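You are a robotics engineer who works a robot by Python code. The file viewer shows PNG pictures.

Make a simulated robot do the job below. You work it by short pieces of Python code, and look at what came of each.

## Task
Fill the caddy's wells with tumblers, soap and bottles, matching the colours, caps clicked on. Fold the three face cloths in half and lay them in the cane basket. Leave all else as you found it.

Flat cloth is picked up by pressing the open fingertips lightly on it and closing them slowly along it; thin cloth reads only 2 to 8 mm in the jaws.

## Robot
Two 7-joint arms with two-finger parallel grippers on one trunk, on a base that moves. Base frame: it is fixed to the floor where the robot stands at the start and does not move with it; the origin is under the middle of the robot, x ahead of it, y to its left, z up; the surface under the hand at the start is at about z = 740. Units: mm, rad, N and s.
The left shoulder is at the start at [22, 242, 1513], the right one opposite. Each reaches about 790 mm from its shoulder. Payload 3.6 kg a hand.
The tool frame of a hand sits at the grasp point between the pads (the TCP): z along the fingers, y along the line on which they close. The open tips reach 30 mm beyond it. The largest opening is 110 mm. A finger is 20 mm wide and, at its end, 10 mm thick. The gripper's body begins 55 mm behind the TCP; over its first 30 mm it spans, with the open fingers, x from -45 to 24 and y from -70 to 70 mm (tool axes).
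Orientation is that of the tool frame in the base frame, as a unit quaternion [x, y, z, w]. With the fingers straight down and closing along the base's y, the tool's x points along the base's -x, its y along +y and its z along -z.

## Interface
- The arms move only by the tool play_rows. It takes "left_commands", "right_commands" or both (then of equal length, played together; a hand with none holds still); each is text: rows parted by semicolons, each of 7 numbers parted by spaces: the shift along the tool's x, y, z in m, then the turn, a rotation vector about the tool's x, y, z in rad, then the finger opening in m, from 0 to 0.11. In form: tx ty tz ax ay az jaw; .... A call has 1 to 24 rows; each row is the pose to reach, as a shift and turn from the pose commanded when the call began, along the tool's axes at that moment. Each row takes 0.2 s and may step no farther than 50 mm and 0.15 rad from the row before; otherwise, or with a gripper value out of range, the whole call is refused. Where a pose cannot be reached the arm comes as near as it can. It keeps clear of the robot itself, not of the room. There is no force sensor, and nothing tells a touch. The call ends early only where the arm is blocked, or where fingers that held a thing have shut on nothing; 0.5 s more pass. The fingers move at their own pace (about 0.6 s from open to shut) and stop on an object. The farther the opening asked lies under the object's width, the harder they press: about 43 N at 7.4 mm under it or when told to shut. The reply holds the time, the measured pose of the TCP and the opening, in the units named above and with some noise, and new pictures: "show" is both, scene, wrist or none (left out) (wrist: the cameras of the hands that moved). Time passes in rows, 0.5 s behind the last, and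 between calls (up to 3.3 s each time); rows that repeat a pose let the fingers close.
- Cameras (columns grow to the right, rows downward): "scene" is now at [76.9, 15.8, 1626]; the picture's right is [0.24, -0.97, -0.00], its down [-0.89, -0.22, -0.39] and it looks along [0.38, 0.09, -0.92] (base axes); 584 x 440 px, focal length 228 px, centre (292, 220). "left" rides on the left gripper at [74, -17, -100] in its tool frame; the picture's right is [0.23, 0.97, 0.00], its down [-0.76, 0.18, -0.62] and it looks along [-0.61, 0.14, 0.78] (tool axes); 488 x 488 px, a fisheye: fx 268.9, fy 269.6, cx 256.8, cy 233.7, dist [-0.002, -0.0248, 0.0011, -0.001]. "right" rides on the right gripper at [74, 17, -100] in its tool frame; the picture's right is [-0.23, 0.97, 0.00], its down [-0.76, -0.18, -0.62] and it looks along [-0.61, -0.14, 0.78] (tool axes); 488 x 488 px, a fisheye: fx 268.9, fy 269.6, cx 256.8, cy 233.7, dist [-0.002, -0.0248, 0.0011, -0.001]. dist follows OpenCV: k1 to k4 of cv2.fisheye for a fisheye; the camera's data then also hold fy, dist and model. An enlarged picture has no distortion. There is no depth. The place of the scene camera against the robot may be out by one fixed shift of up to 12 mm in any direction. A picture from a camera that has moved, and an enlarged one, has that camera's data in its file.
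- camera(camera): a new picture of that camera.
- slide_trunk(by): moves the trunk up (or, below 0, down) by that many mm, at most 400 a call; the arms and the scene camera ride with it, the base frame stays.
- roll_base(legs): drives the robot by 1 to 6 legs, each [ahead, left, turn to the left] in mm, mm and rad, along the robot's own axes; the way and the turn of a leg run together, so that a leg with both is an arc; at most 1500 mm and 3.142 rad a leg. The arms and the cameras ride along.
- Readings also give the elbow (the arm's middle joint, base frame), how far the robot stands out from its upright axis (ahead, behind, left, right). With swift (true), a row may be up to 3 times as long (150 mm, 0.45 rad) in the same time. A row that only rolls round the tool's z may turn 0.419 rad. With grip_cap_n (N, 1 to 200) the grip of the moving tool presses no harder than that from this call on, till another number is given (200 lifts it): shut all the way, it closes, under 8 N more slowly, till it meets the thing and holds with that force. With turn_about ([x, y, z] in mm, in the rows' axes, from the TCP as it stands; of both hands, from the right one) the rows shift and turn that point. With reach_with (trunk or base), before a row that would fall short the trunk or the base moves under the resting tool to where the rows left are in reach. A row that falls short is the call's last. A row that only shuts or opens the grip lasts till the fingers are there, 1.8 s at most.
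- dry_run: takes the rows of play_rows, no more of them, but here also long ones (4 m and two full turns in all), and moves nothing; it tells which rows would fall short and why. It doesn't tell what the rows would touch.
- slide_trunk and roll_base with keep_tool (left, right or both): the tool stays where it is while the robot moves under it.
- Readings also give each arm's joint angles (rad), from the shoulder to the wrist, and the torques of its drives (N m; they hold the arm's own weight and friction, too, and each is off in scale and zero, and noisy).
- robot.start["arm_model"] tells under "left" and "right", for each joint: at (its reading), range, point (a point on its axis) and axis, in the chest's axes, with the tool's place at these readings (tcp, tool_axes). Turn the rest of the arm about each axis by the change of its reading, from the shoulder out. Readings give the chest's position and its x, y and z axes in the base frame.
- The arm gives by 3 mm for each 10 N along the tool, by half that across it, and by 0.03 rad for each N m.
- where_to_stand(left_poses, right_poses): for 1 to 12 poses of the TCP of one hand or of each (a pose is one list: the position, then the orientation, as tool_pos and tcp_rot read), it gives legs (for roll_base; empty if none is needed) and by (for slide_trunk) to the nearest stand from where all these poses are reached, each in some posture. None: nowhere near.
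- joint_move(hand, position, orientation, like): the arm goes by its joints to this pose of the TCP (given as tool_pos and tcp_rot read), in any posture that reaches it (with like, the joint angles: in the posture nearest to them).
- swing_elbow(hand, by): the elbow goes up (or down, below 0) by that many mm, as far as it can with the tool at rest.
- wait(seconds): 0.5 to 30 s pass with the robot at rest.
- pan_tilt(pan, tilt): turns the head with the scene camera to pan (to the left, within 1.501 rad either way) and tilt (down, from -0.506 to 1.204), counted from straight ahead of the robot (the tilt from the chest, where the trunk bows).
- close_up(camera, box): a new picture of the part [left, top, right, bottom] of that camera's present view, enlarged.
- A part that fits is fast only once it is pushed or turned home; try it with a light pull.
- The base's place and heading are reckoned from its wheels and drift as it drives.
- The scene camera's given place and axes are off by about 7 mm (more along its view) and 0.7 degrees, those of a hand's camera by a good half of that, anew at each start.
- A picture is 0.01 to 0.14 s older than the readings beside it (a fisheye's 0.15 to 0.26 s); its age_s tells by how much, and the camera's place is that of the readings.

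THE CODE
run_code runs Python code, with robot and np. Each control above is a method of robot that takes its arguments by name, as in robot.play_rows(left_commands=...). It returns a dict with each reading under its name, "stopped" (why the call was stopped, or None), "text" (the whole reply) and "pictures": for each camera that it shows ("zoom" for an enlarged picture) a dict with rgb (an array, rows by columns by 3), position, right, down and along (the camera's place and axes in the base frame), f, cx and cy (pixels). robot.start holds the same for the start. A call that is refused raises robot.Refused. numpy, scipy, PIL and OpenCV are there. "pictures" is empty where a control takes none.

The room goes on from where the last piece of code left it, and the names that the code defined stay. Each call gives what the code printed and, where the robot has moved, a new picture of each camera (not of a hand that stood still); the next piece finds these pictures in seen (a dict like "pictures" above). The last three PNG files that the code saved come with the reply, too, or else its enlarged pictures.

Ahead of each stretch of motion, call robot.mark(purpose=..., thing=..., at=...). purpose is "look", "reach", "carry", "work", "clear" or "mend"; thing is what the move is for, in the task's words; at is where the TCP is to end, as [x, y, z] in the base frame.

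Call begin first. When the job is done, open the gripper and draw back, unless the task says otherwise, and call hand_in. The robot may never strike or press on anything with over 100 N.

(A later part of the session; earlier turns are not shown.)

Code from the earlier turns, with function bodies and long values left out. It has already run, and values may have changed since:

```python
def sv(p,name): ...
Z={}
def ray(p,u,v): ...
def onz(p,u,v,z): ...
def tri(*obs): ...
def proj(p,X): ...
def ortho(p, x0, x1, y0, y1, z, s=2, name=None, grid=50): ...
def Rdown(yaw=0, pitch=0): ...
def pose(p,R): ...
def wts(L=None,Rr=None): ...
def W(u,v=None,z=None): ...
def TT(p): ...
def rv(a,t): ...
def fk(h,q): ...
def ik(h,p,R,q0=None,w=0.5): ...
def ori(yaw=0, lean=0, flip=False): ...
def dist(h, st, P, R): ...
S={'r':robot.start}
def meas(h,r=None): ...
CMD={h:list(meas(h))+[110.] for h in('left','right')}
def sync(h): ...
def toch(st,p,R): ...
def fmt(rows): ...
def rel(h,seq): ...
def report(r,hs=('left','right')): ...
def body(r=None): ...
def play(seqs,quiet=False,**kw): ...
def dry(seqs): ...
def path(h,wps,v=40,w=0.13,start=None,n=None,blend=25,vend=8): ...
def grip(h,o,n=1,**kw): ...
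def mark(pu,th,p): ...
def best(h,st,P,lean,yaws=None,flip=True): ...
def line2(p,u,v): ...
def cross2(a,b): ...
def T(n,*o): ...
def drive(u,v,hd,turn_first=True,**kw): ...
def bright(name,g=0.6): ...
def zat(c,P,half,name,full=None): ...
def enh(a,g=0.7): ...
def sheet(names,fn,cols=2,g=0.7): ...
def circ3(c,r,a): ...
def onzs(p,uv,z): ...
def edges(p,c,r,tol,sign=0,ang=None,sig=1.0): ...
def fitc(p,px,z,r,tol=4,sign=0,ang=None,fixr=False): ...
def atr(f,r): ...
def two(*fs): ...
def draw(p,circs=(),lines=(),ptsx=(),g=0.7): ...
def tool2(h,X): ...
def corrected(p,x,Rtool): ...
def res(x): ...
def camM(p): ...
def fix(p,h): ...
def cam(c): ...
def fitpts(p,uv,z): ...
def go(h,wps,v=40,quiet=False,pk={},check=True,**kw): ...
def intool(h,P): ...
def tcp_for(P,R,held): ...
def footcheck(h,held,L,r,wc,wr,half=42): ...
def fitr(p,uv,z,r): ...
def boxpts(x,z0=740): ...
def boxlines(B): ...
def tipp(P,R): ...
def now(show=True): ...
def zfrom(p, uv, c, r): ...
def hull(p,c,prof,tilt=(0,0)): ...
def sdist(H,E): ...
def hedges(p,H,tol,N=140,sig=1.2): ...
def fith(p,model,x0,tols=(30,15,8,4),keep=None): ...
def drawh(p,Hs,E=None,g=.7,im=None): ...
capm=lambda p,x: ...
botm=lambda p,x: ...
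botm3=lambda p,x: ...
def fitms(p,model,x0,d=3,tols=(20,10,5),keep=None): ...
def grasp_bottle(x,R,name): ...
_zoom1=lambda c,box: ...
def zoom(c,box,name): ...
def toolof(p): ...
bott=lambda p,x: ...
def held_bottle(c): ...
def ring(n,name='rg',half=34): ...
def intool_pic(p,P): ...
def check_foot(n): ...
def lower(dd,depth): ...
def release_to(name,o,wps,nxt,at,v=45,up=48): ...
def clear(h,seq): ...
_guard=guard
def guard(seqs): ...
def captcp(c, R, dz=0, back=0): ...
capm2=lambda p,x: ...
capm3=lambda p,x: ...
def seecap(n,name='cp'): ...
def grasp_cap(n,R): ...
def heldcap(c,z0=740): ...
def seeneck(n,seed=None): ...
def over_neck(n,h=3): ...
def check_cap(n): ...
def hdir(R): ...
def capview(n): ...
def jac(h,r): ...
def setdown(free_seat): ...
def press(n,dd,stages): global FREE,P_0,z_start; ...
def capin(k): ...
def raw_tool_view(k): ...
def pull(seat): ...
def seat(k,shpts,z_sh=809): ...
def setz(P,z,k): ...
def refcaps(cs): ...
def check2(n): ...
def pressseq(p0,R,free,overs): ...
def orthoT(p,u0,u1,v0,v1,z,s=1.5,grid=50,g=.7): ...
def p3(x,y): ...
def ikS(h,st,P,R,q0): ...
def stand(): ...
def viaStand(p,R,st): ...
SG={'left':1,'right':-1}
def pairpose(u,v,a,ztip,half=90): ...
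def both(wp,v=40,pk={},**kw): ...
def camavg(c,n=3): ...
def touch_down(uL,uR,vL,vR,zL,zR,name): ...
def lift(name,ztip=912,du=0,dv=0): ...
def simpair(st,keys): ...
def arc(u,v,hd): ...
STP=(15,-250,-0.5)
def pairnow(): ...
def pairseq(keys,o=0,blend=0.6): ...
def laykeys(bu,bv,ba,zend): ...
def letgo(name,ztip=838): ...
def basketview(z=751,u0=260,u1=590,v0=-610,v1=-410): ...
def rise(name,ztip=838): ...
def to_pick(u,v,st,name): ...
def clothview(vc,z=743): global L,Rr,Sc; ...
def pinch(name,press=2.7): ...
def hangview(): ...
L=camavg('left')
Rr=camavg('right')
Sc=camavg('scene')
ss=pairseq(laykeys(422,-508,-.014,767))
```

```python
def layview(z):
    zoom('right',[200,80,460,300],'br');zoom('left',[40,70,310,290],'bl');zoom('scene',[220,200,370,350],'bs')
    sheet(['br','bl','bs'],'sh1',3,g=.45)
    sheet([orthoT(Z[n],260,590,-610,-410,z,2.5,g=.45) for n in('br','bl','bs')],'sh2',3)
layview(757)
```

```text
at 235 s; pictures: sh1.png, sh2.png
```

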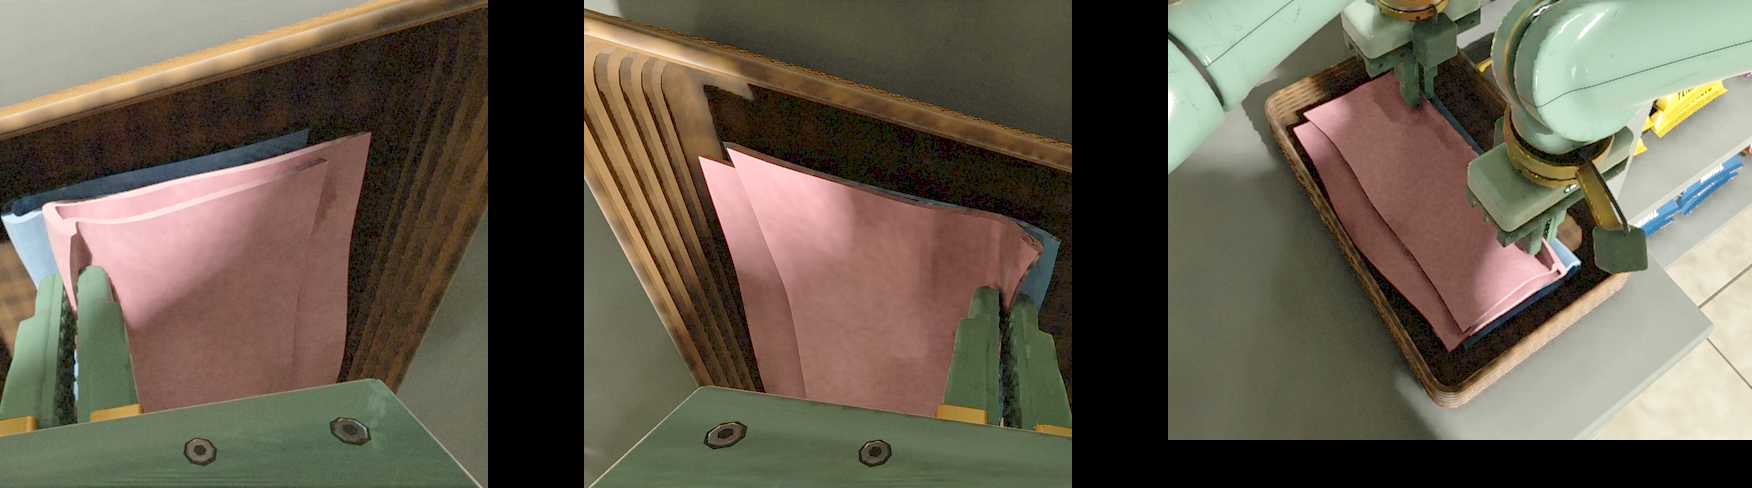

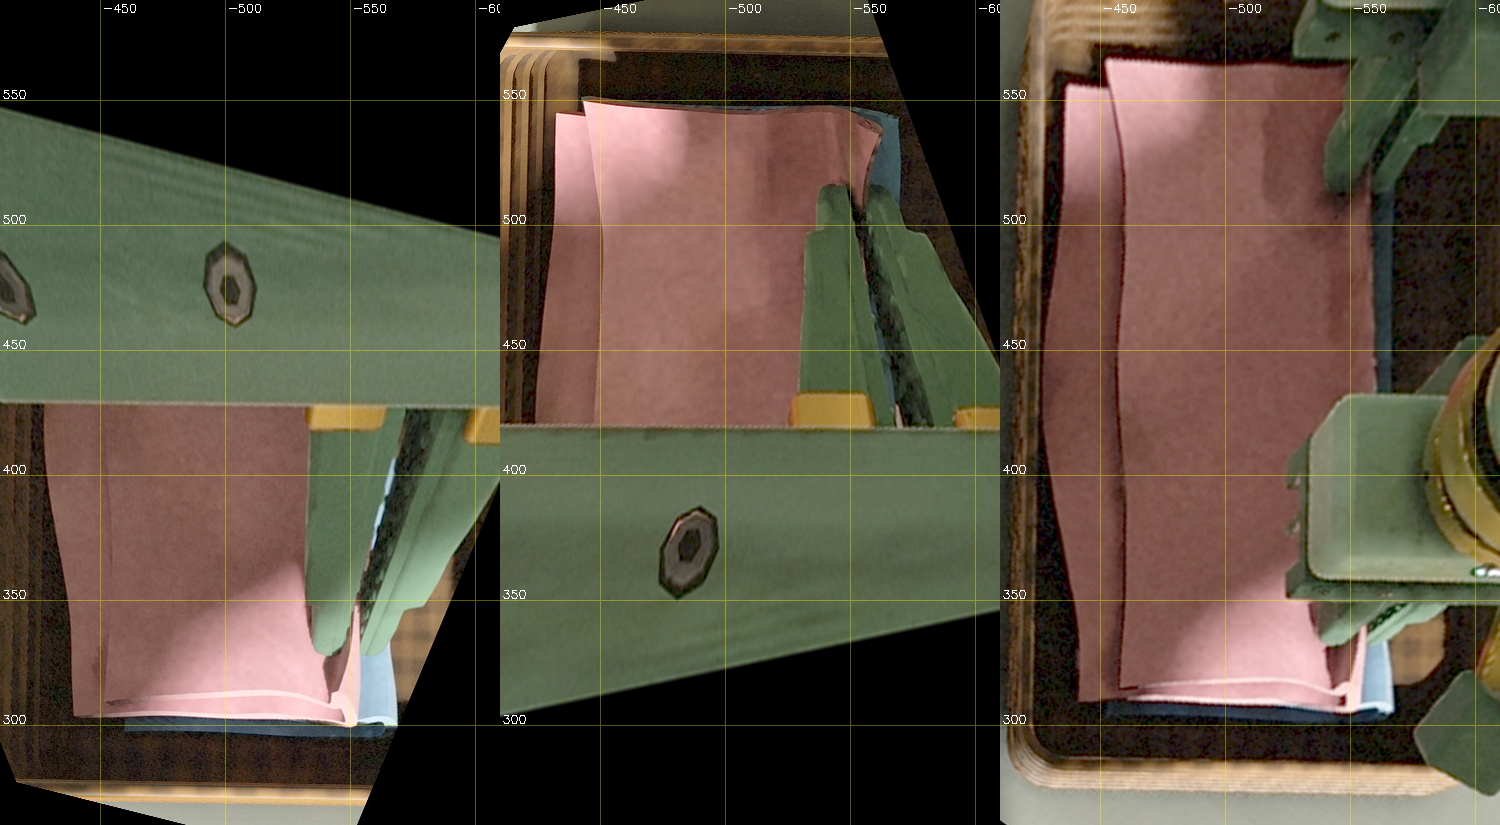

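```python
def letgo(name):
    (u,v,a,z),half=pairnow();mark('clear',name,W(u,v+25,868))
    play({h:[(CMD[h][0],CMD[h][1],22)] for h in SG},quiet=True);rise(name)
letgo('pink face cloth')
```

```text
clearance [ 57. 179.  12.]
clearance [284. 411.  20.]
left uvz [ 511.7 -526.1  867.9] err [ 0.1  0.1 -0.1] rot [-0.003, -0.006, -0.001] open 22.4 q [1.302, -0.028, -0.972, 1.114, 1.7, -2.313, -0.902] elb [ 442. -250. 1002.]
right uvz [ 332.1 -524.   867.7] err [-0.3 -0.2 -0.3] rot [0.0, 0.0, 0.001] open 22.4 q [1.883, 0.463, -1.93, 2.033, 1.95, -1.482, 1.491] elb [ 170. -745. 1151.]
t 241.5 stopped None
at 241 s; pictures: scene, right, left
```

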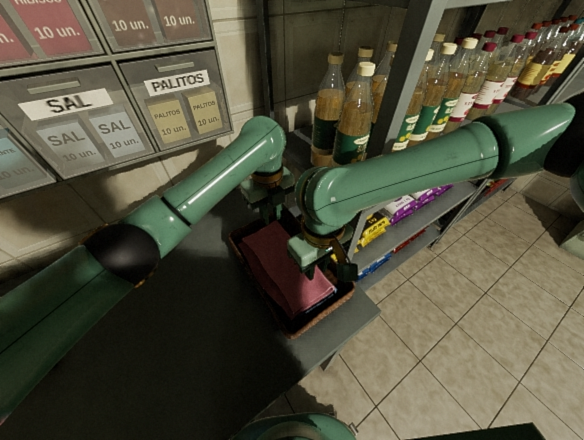

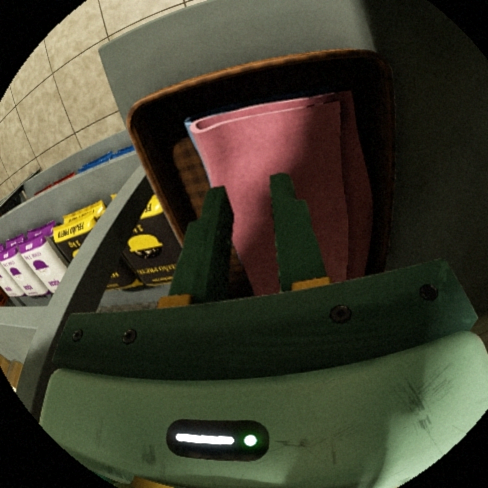

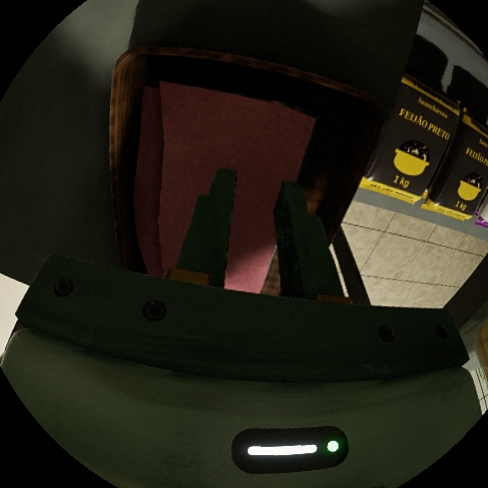

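```python
basketview(757)
```

```text
at 241 s; pictures: sh1.png, sh2.png
```

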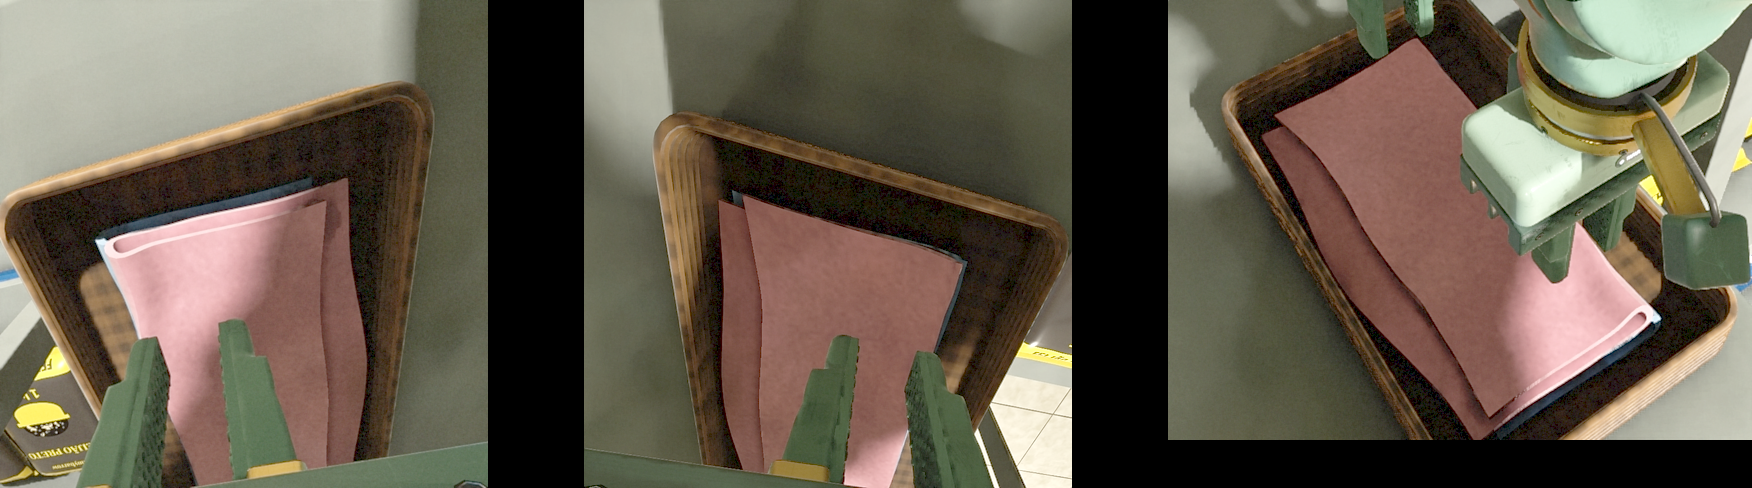

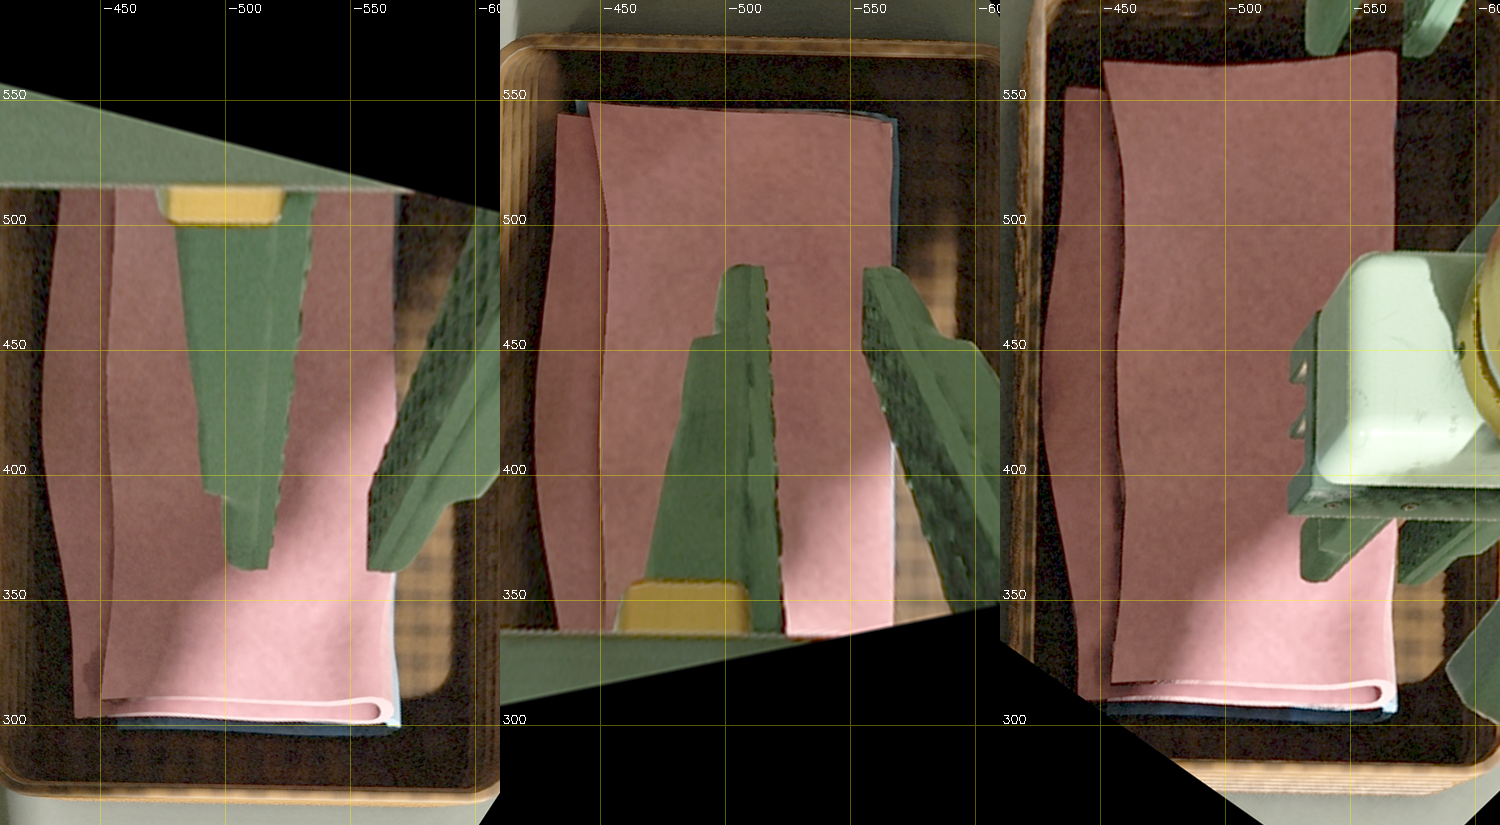

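```python
r=to_pick(346,273,(-22,160,0.0),'grey face cloth')
```

```text
left uvz [ 431.  -249.1  875.9] err [-0.5  0.5 -0.1] rot [-0.001, 0.002, -0.003] open 50.2 q [1.192, 0.927, -1.173, 2.358, 2.035, -2.173, 0.527] elb [ 483.   33. 1024.]
right uvz [ 344.6 -405.2  876.3] err [0.6 0.7 0.3] rot [-0.005, 0.002, 0.0] open 48.8 q [1.782, 0.133, -1.784, 1.932, 2.0, -1.646, 0.728] elb [ 239. -667. 1126.]
t 243.9 stopped None
leg [-136.36  389.4 ] 0.51 direct [-227.69  338.71]
left uvz [346.7 352.1 876.3] err [0. 0. 0.] rot [0.0, 0.0, 0.0] open 50.2 q [1.194, 0.925, -1.173, 2.354, 2.037, -2.175, 0.525] elb [ 253.  624. 1024.]
right uvz [347.3 173.6 875.7] err [0. 0. 0.] rot [0.0, 0.0, 0.0] open 48.8 q [1.782, 0.134, -1.784, 1.936, 1.997, -1.644, 0.731] elb [ 384. -106. 1126.]
t 247.1 stopped None
stand [-20.45 147.47   0.  ]
at 247 s; pictures: scene, right, left
```

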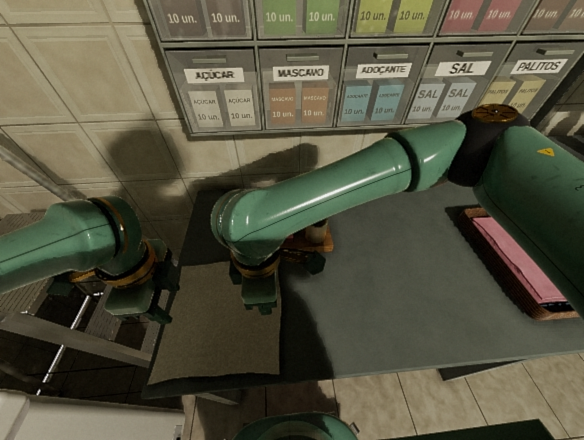

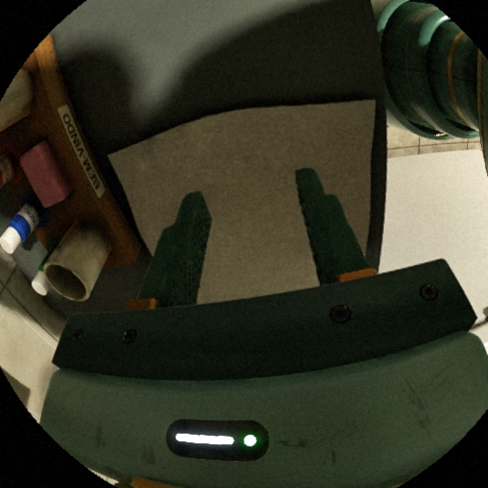

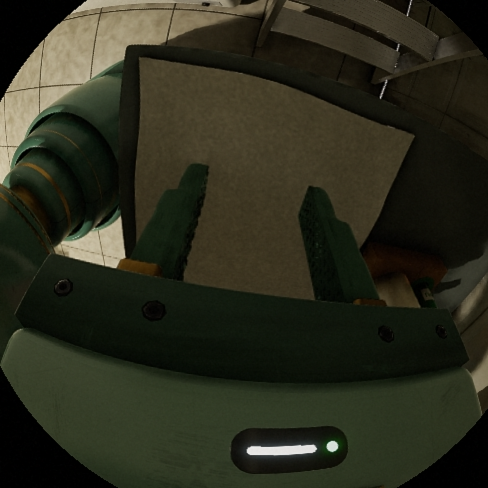

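```python
clothview(275)
```

```text
at 247 s; pictures: sh1.png
```

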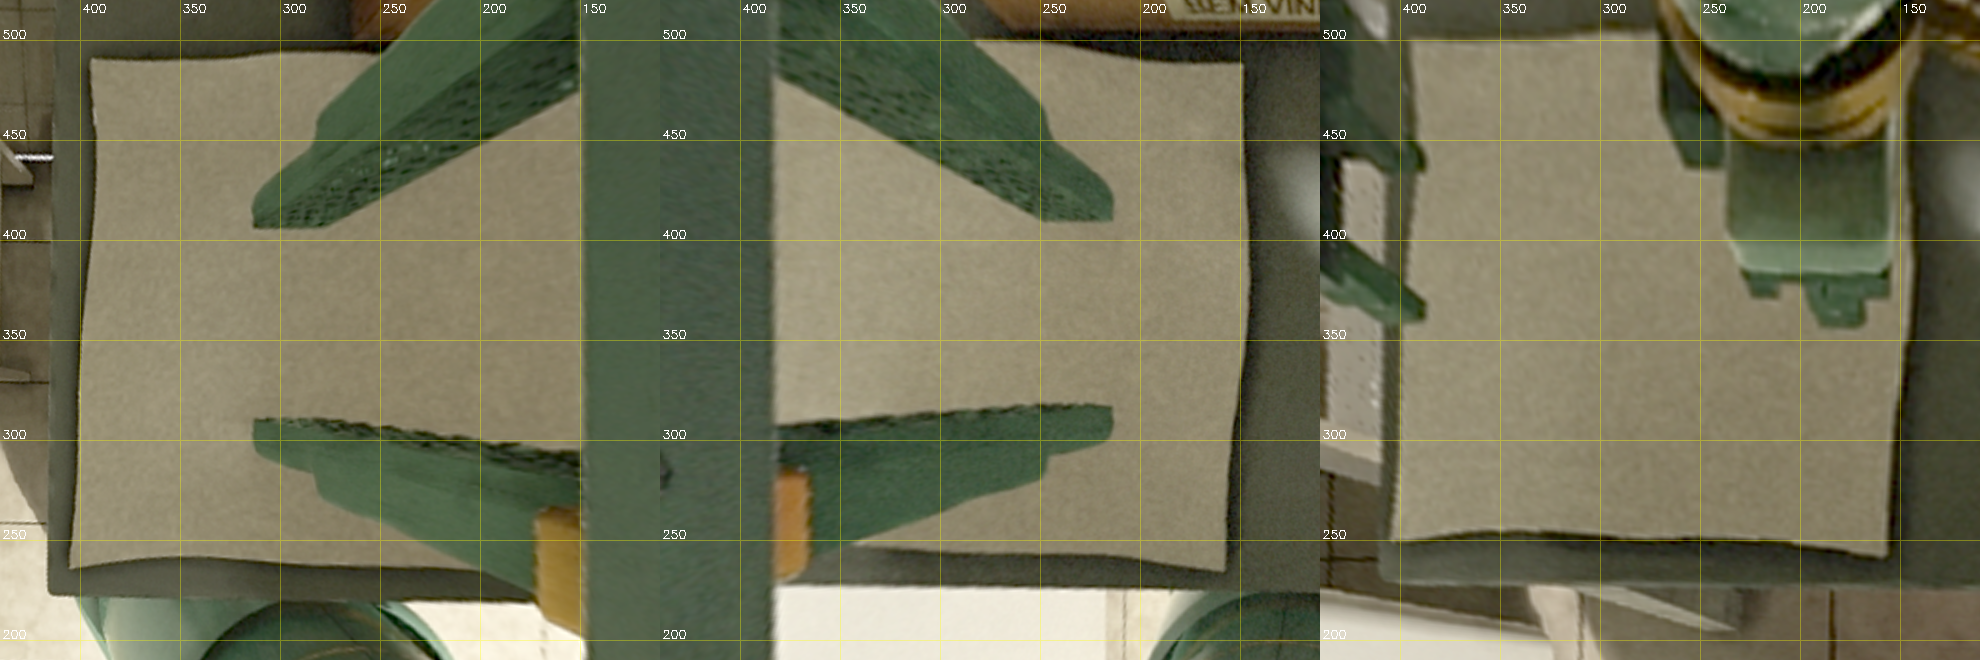

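```python
touch_down(361.0,357.8,362,182,742.3,741.5,'grey face cloth')
e=[(meas(h)[0]-CMD[h][0])[2] for h in SG];print(e)
assert min(e)>1.2
pinch('grey face cloth');
```

```text
left uvz [360.9 362.8 775.5] err [-0.1  0.8  3.2] rot [-0.004, 0.002, -0.004] open 50.2 q [0.897, 0.888, -1.145, 2.162, 1.627, -1.965, 0.195] elb [220. 616. 970.]
right uvz [357.6 182.1 774.5] err [-0.2  0.1  3. ] rot [0.001, -0.002, -0.003] open 48.8 q [1.55, 0.093, -1.883, 1.751, 1.731, -1.536, 0.634] elb [ 375.  -94. 1052.]
t 249.0 stopped None
left [8.28, 3.86, 3.4, 2.08, -0.19, 0.05, -0.01]
right [11.44, -3.02, 5.43, 1.7, 0.63, 0.29, 0.11]
[np.float64(3.2000000000000455), np.float64(3.0)]
left uvz [362.  362.  775.7] err [1.  0.  3.4] rot [-0.003, -0.002, -0.001] open 4.6 q [0.899, 0.888, -1.145, 2.166, 1.623, -1.965, 0.199] elb [220. 616. 970.]
right uvz [358.4 182.7 774.6] err [0.6 0.7 3.1] rot [0.001, -0.002, 0.001] open 4.0 q [1.552, 0.091, -1.883, 1.751, 1.733, -1.536, 0.632] elb [ 375.  -94. 1052.]
t 252.5 stopped None
at 253 s; pictures: scene, right, left
```

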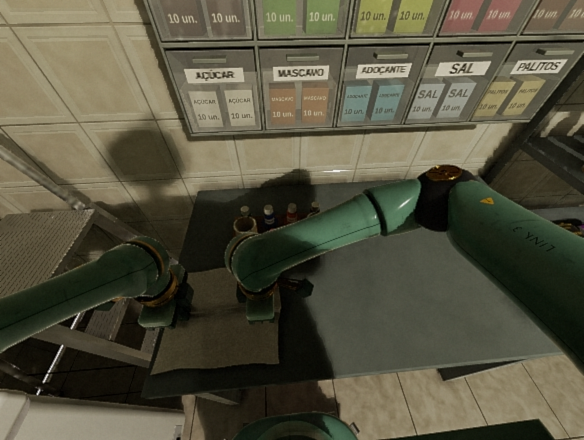

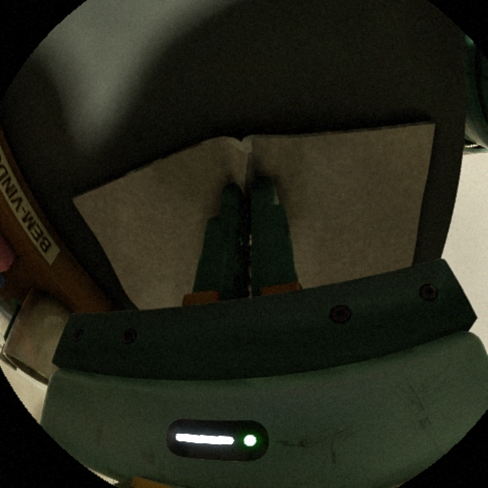

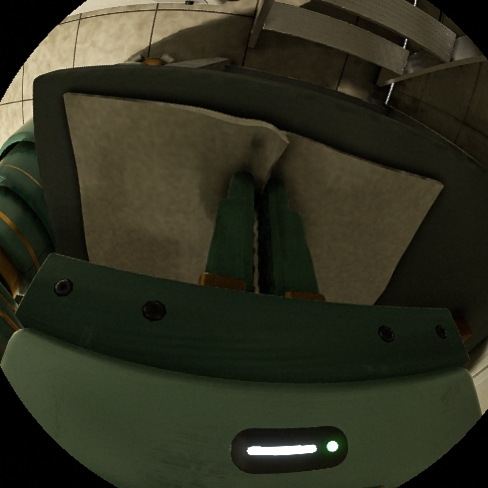

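```python
clothview(275)
zat('left',tool2('left',(0,0,20)),45,'pl');zat('right',tool2('right',(0,0,20)),45,'pr');sheet(['pl','pr'],'sh2',g=.5)
```

```text
at 253 s; pictures: sh1.png, sh2.png
```

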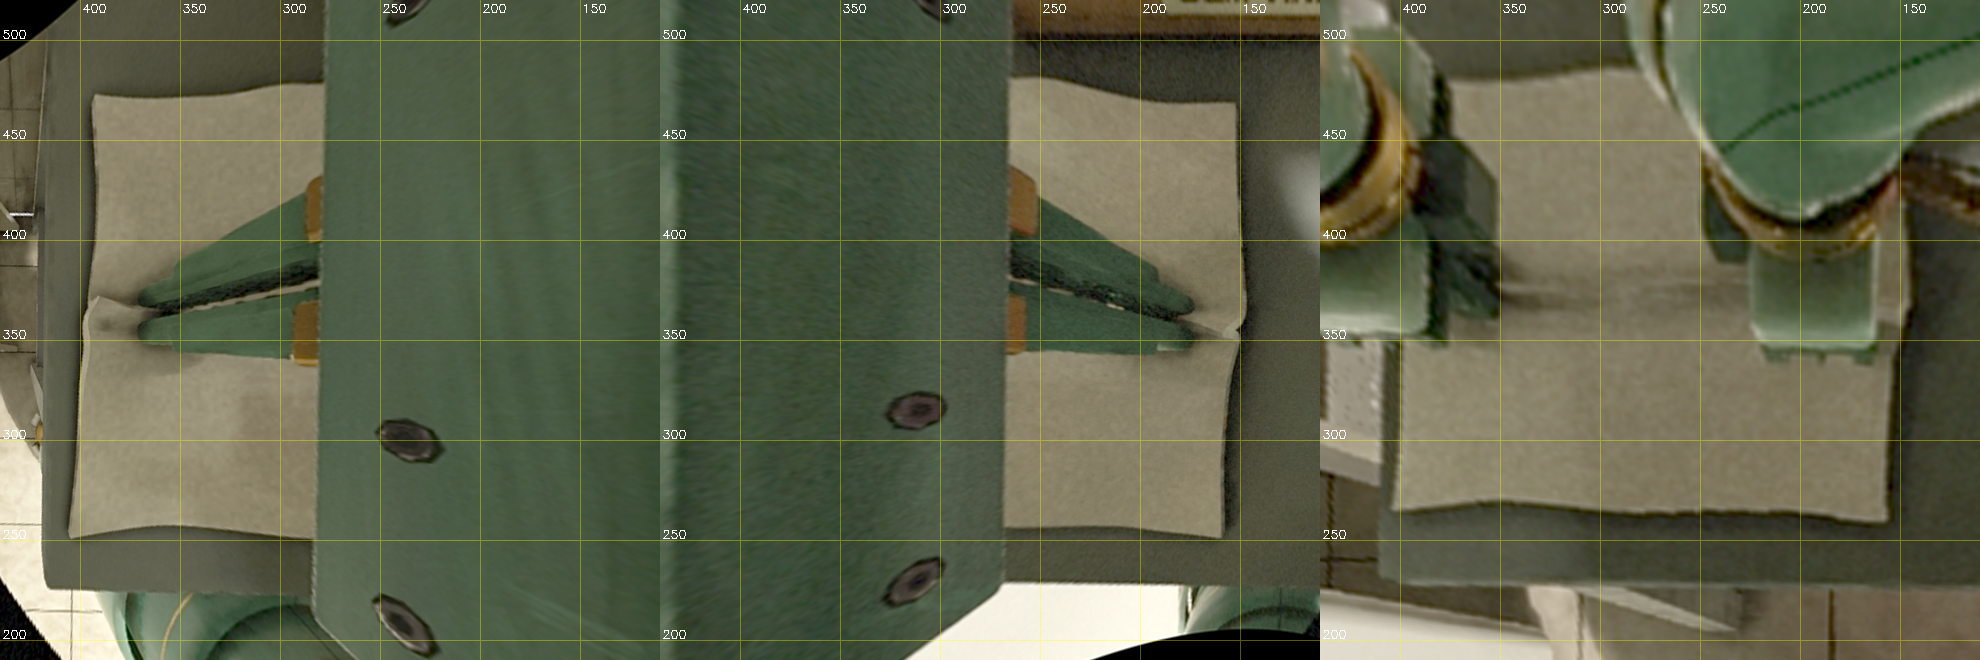

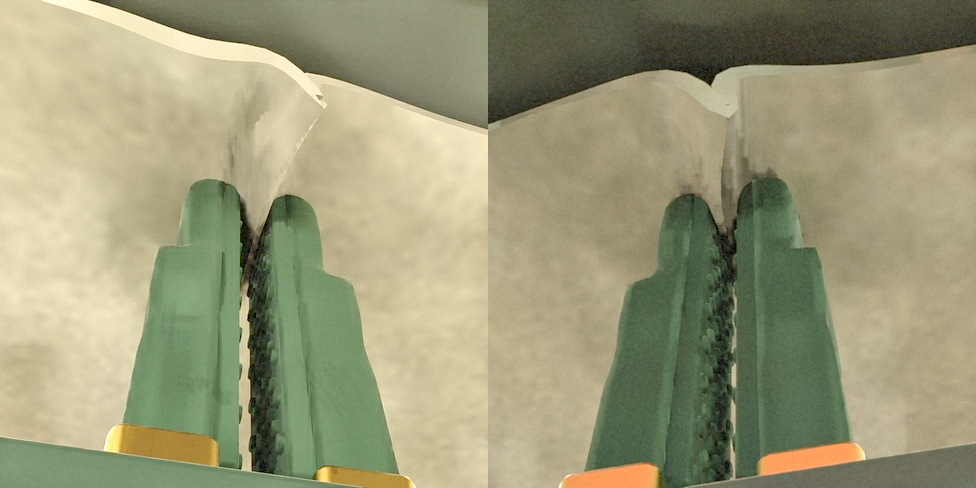

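```python
lift('grey face cloth',ztip=917,dv=-25,du=-6)
assert all(2<S['r'][h+'_opening']<9 for h in SG)
mark('carry','grey face cloth',W(426,-548,804))
r=arc(22,-252,-0.5)
```

```text
left uvz [354.7 337.9 947. ] err [-0.3  0.9  0. ] rot [-0.001, 0.002, -0.006] open 4.3 q [1.494, 0.874, -1.223, 2.342, 2.337, -2.241, 0.642] elb [ 287.  612. 1077.]
right uvz [352.1 157.3 947.5] err [0.3 0.3 0.5] rot [0.0, 0.003, 0.001] open 4.0 q [1.944, 0.206, -1.696, 1.993, 2.21, -1.703, 0.731] elb [ 379. -128. 1178.]
t 255.1 stopped None
leg [ 141.24 -380.58] -0.501 direct [  42.05 -399.51]
left uvz [ 434.7 -289.1  946.9] err [0. 0. 0.] rot [0.0, 0.0, 0.0] open 4.3 q [1.492, 0.874, -1.223, 2.344, 2.335, -2.239, 0.644] elb [ 515.  -17. 1077.]
right uvz [ 341.7 -443.6  947. ] err [0. 0. 0.] rot [0.0, 0.0, 0.0] open 4.0 q [1.944, 0.206, -1.696, 1.993, 2.206, -1.703, 0.73] elb [ 221. -704. 1178.]
t 258.0 stopped None
stand [  15.9  -262.73   -0.53]
at 258 s; pictures: scene, right, left
```

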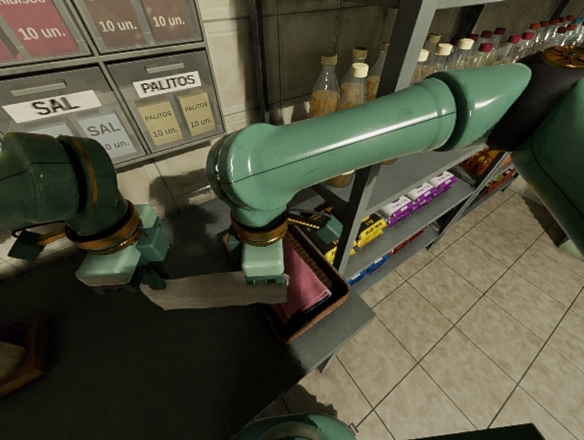

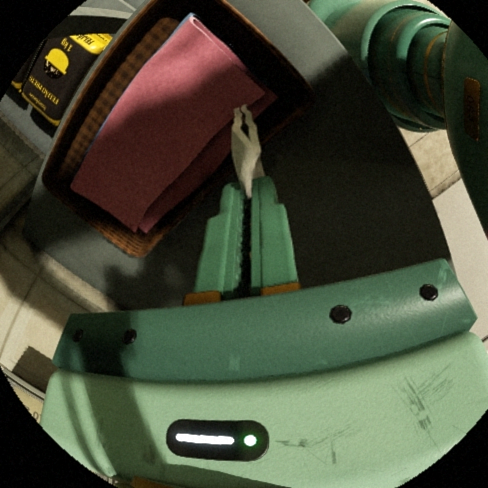

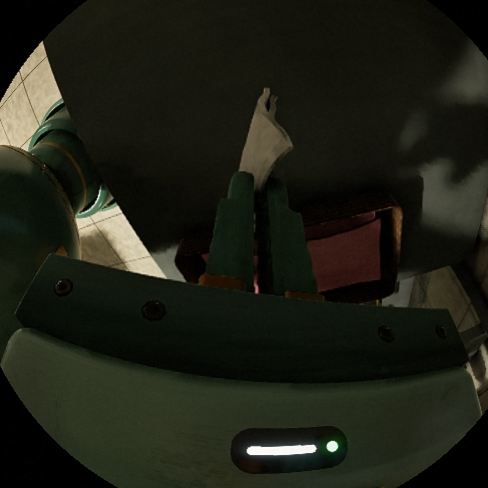

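```python
L=camavg('left');Rr=camavg('right');Sc=camavg('scene')
sheet([orthoT(x,240,620,-650,-350,785,2,g=.5) for x in(Rr,L,Sc)],'sh2',3)
NAVG=1;hangview();NAVG=3
```

```text
at 261 s; pictures: sh2.png, sh1.png
```

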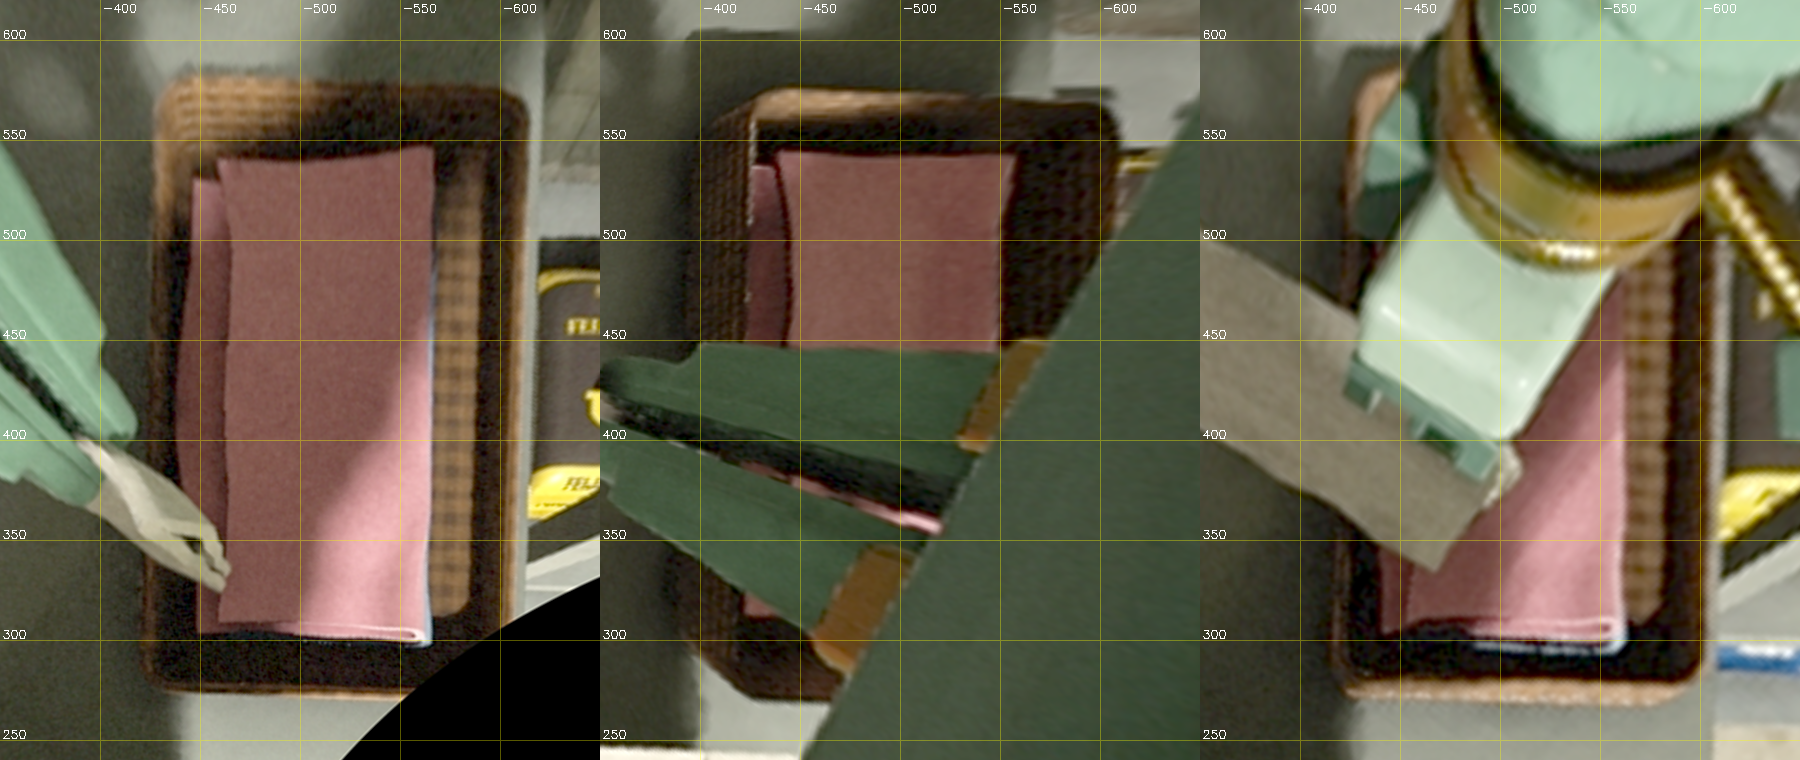

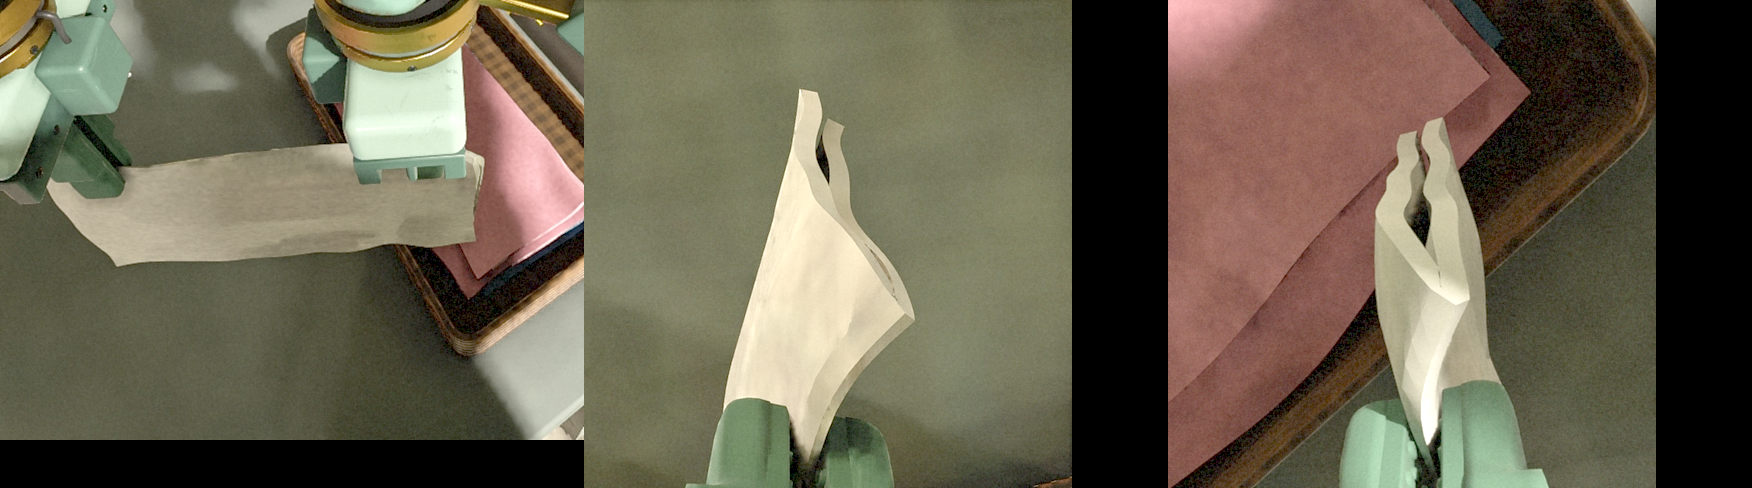

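```python
print(pairnow())
```

```text
(array([ 388.17, -366.38,   -0.54,  916.95]), np.float64(90.15658600457319))
at 261 s; pictures: none, as the robot has not moved
```

```python
for bv in (-511,-513):
    ss=pairseq(laykeys(424,bv,-.022,775))
    print(bv,{h:clear(h,s) for h,s in ss.items()},len(ss['left']))
for h in ss:
    print(h,[TT(p).round(0).tolist() for p,R,o in ss[h]][::3])
r=robot.dry_run(**{h+'_commands':fmt(rel(h,s[:24])) for h,s in ss.items()})
print(r['text'])
```

```text
-511 {'left': array([ 50., 177.,  12.]), 'right': array([248., 375.,  21.])} 23
-513 {'left': array([ 50., 177.,  10.]), 'right': array([248., 375.,  19.])} 23
left [[440.0, -293.0, 947.0], [474.0, -325.0, 946.0], [498.0, -364.0, 945.0], [513.0, -399.0, 912.0], [514.0, -445.0, 879.0], [514.0, -491.0, 855.0], [514.0, -527.0, 831.0], [514.0, -553.0, 808.0]]
right [[339.0, -442.0, 947.0], [327.0, -429.0, 946.0], [324.0, -410.0, 945.0], [333.0, -398.0, 912.0], [334.0, -441.0, 879.0], [334.0, -487.0, 855.0], [334.0, -523.0, 831.0], [334.0, -549.0, 808.0]]
every row is in reach
at 261 s; pictures: scene
```

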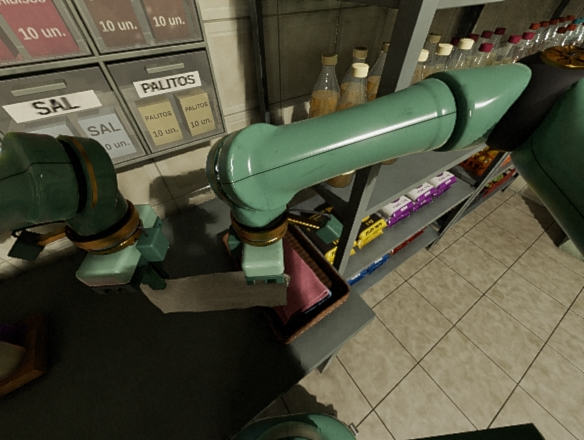

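```python
ss=pairseq(laykeys(424,-512,-.022,775)); guard(ss); mark('carry','grey face cloth',W(424,-554,805)); play(ss)
```

```text
clearance [ 50. 177.  11.]
clearance [248. 375.  20.]
left uvz [ 513.4 -555.2  805.6] err [-0.7  0.8  0.6] rot [0.004, -0.002, 0.001] open 4.3 q [1.236, -0.07, -0.997, 0.965, 1.492, -2.087, -1.101] elb [ 430. -278.  983.]
right uvz [ 334.  -551.9  805.8] err [0.1 0.1 0.8] rot [0.0, 0.0, 0.005] open 4.0 q [1.833, 0.412, -2.084, 1.953, 1.791, -1.293, 1.41] elb [ 178. -756. 1131.]
t 265.8 stopped None
at 266 s; pictures: scene, right, left
```

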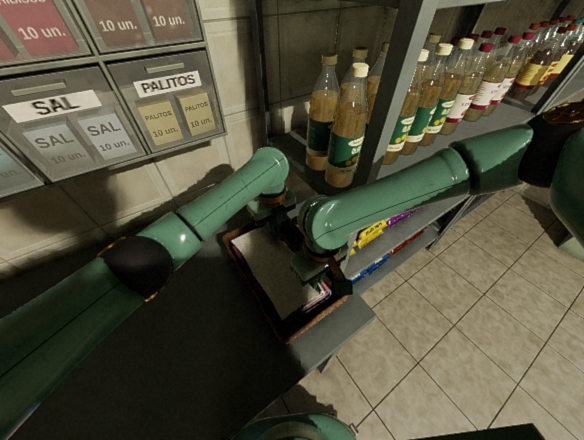

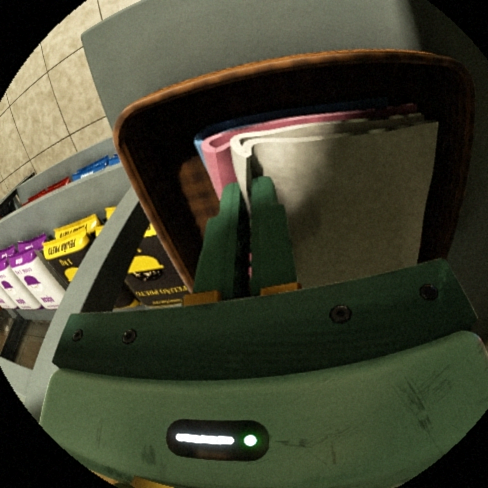

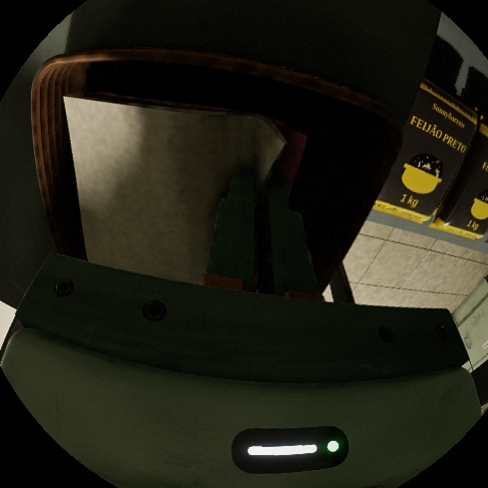

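```python
layview(764)
```

```text
at 266 s; pictures: sh1.png, sh2.png
```

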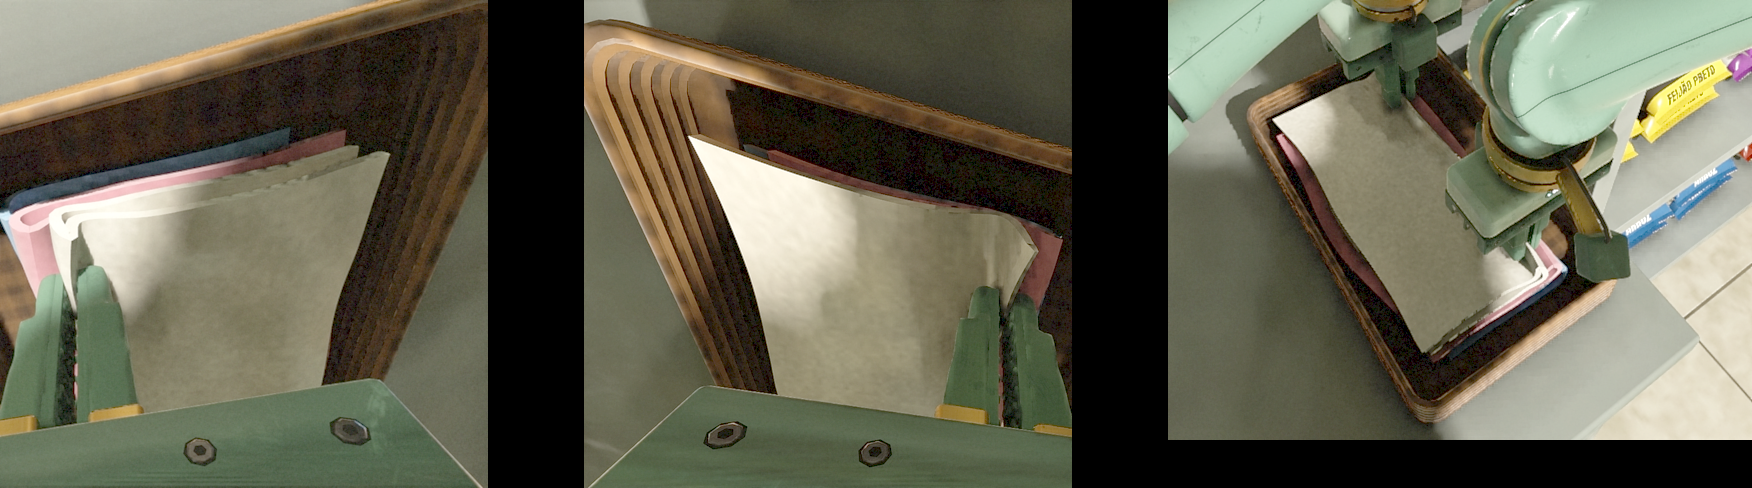

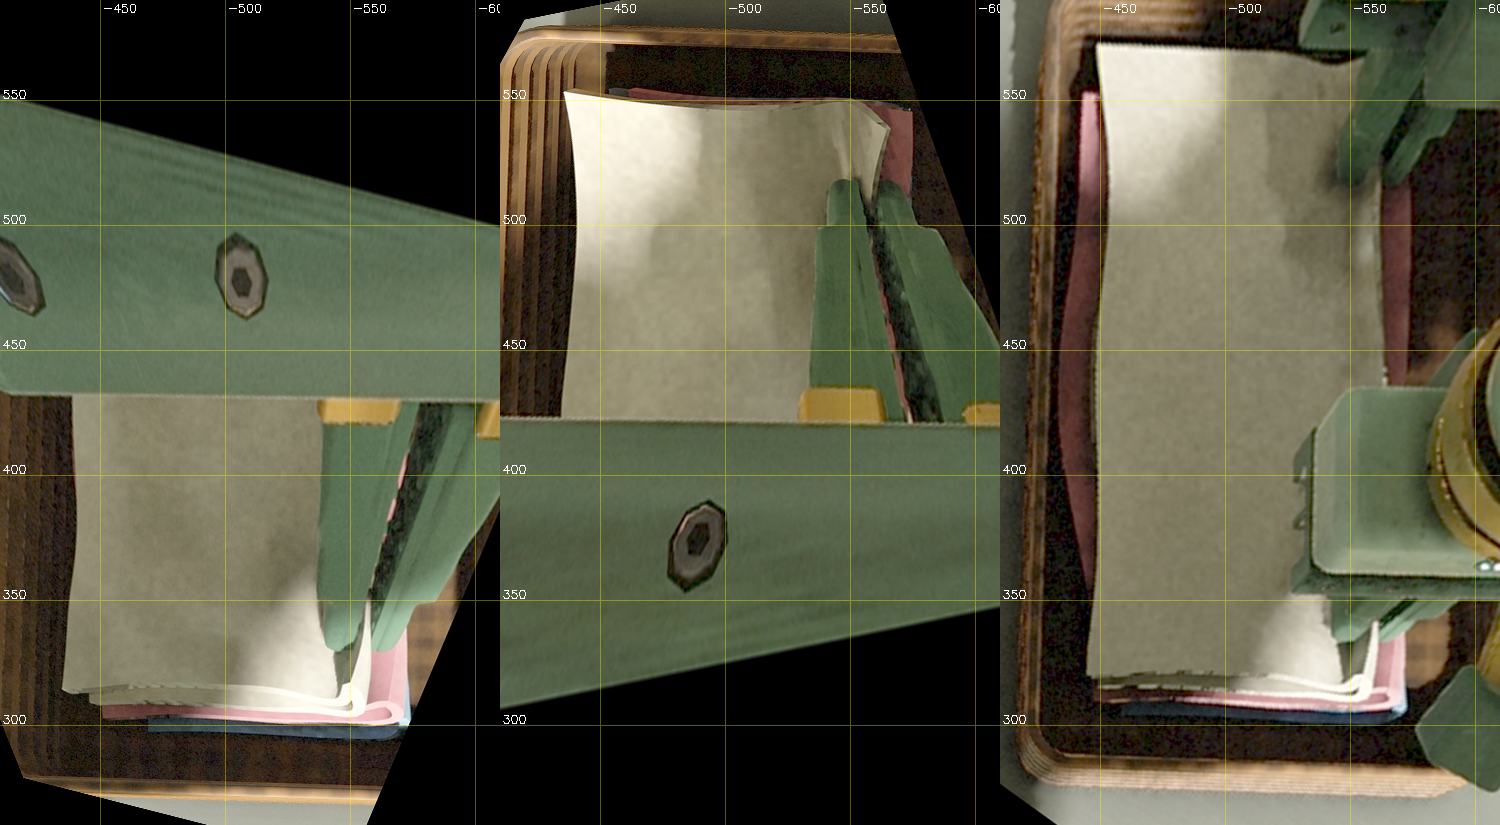

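```python
(u,v,a,z),half=pairnow()
# check the rising path before letting go
ss=pairseq([(u,v-5,a,z+10,8),(u,v-5,a,z+28,14),(u,v+25,a,838,28)],o=24)
print({h:clear(h,s) for h,s in ss.items()})
mark('clear','grey face cloth',W(u,v+25,868))
play({h:[(CMD[h][0],CMD[h][1],22)] for h in SG},quiet=True)
ss=pairseq([(u,v-4,a,z+10,8),(u,v-3,a,z+28,14),(u,v+25,a,838,28)],o=24)
print({h:clear(h,s) for h,s in ss.items()})
_guard(ss);play(ss)
```

```text
{'left': array([ 55., 177.,   7.]), 'right': array([282., 409.,  16.])}
{'left': array([ 55., 177.,   8.]), 'right': array([282., 409.,  17.])}
left uvz [ 513.1 -531.   869.1] err [-1.   0.   1.1] rot [0.004, -0.0, 0.001] open 22.4 q [1.288, 0.037, -0.981, 1.21, 1.773, -2.367, -0.829] elb [ 456. -254.  996.]
right uvz [ 333.2 -527.2  868.3] err [-0.6 -0.2  0.3] rot [0.002, -0.0, 0.003] open 22.1 q [1.979, 0.377, -2.026, 2.033, 1.963, -1.356, 1.484] elb [ 183. -746. 1176.]
t 268.7 stopped None
at 269 s; pictures: scene, right, left
```

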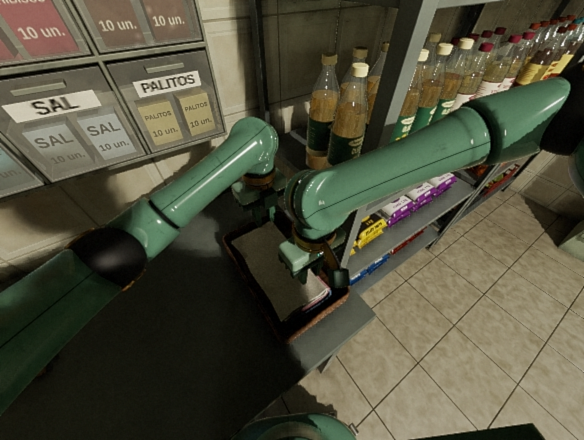

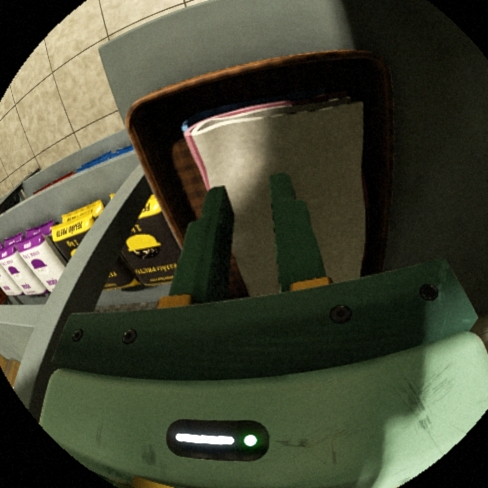

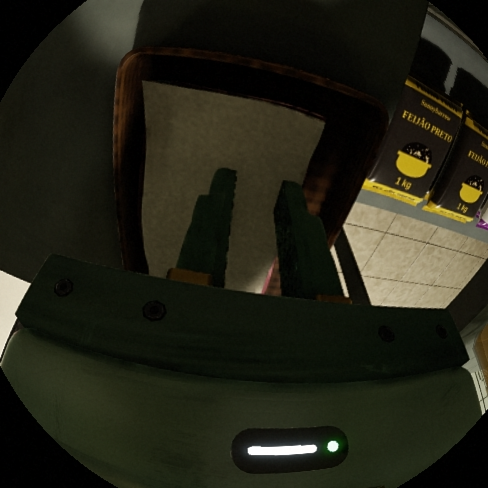

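```python
basketview(764)
```

```text
at 269 s; pictures: sh1.png, sh2.png
```

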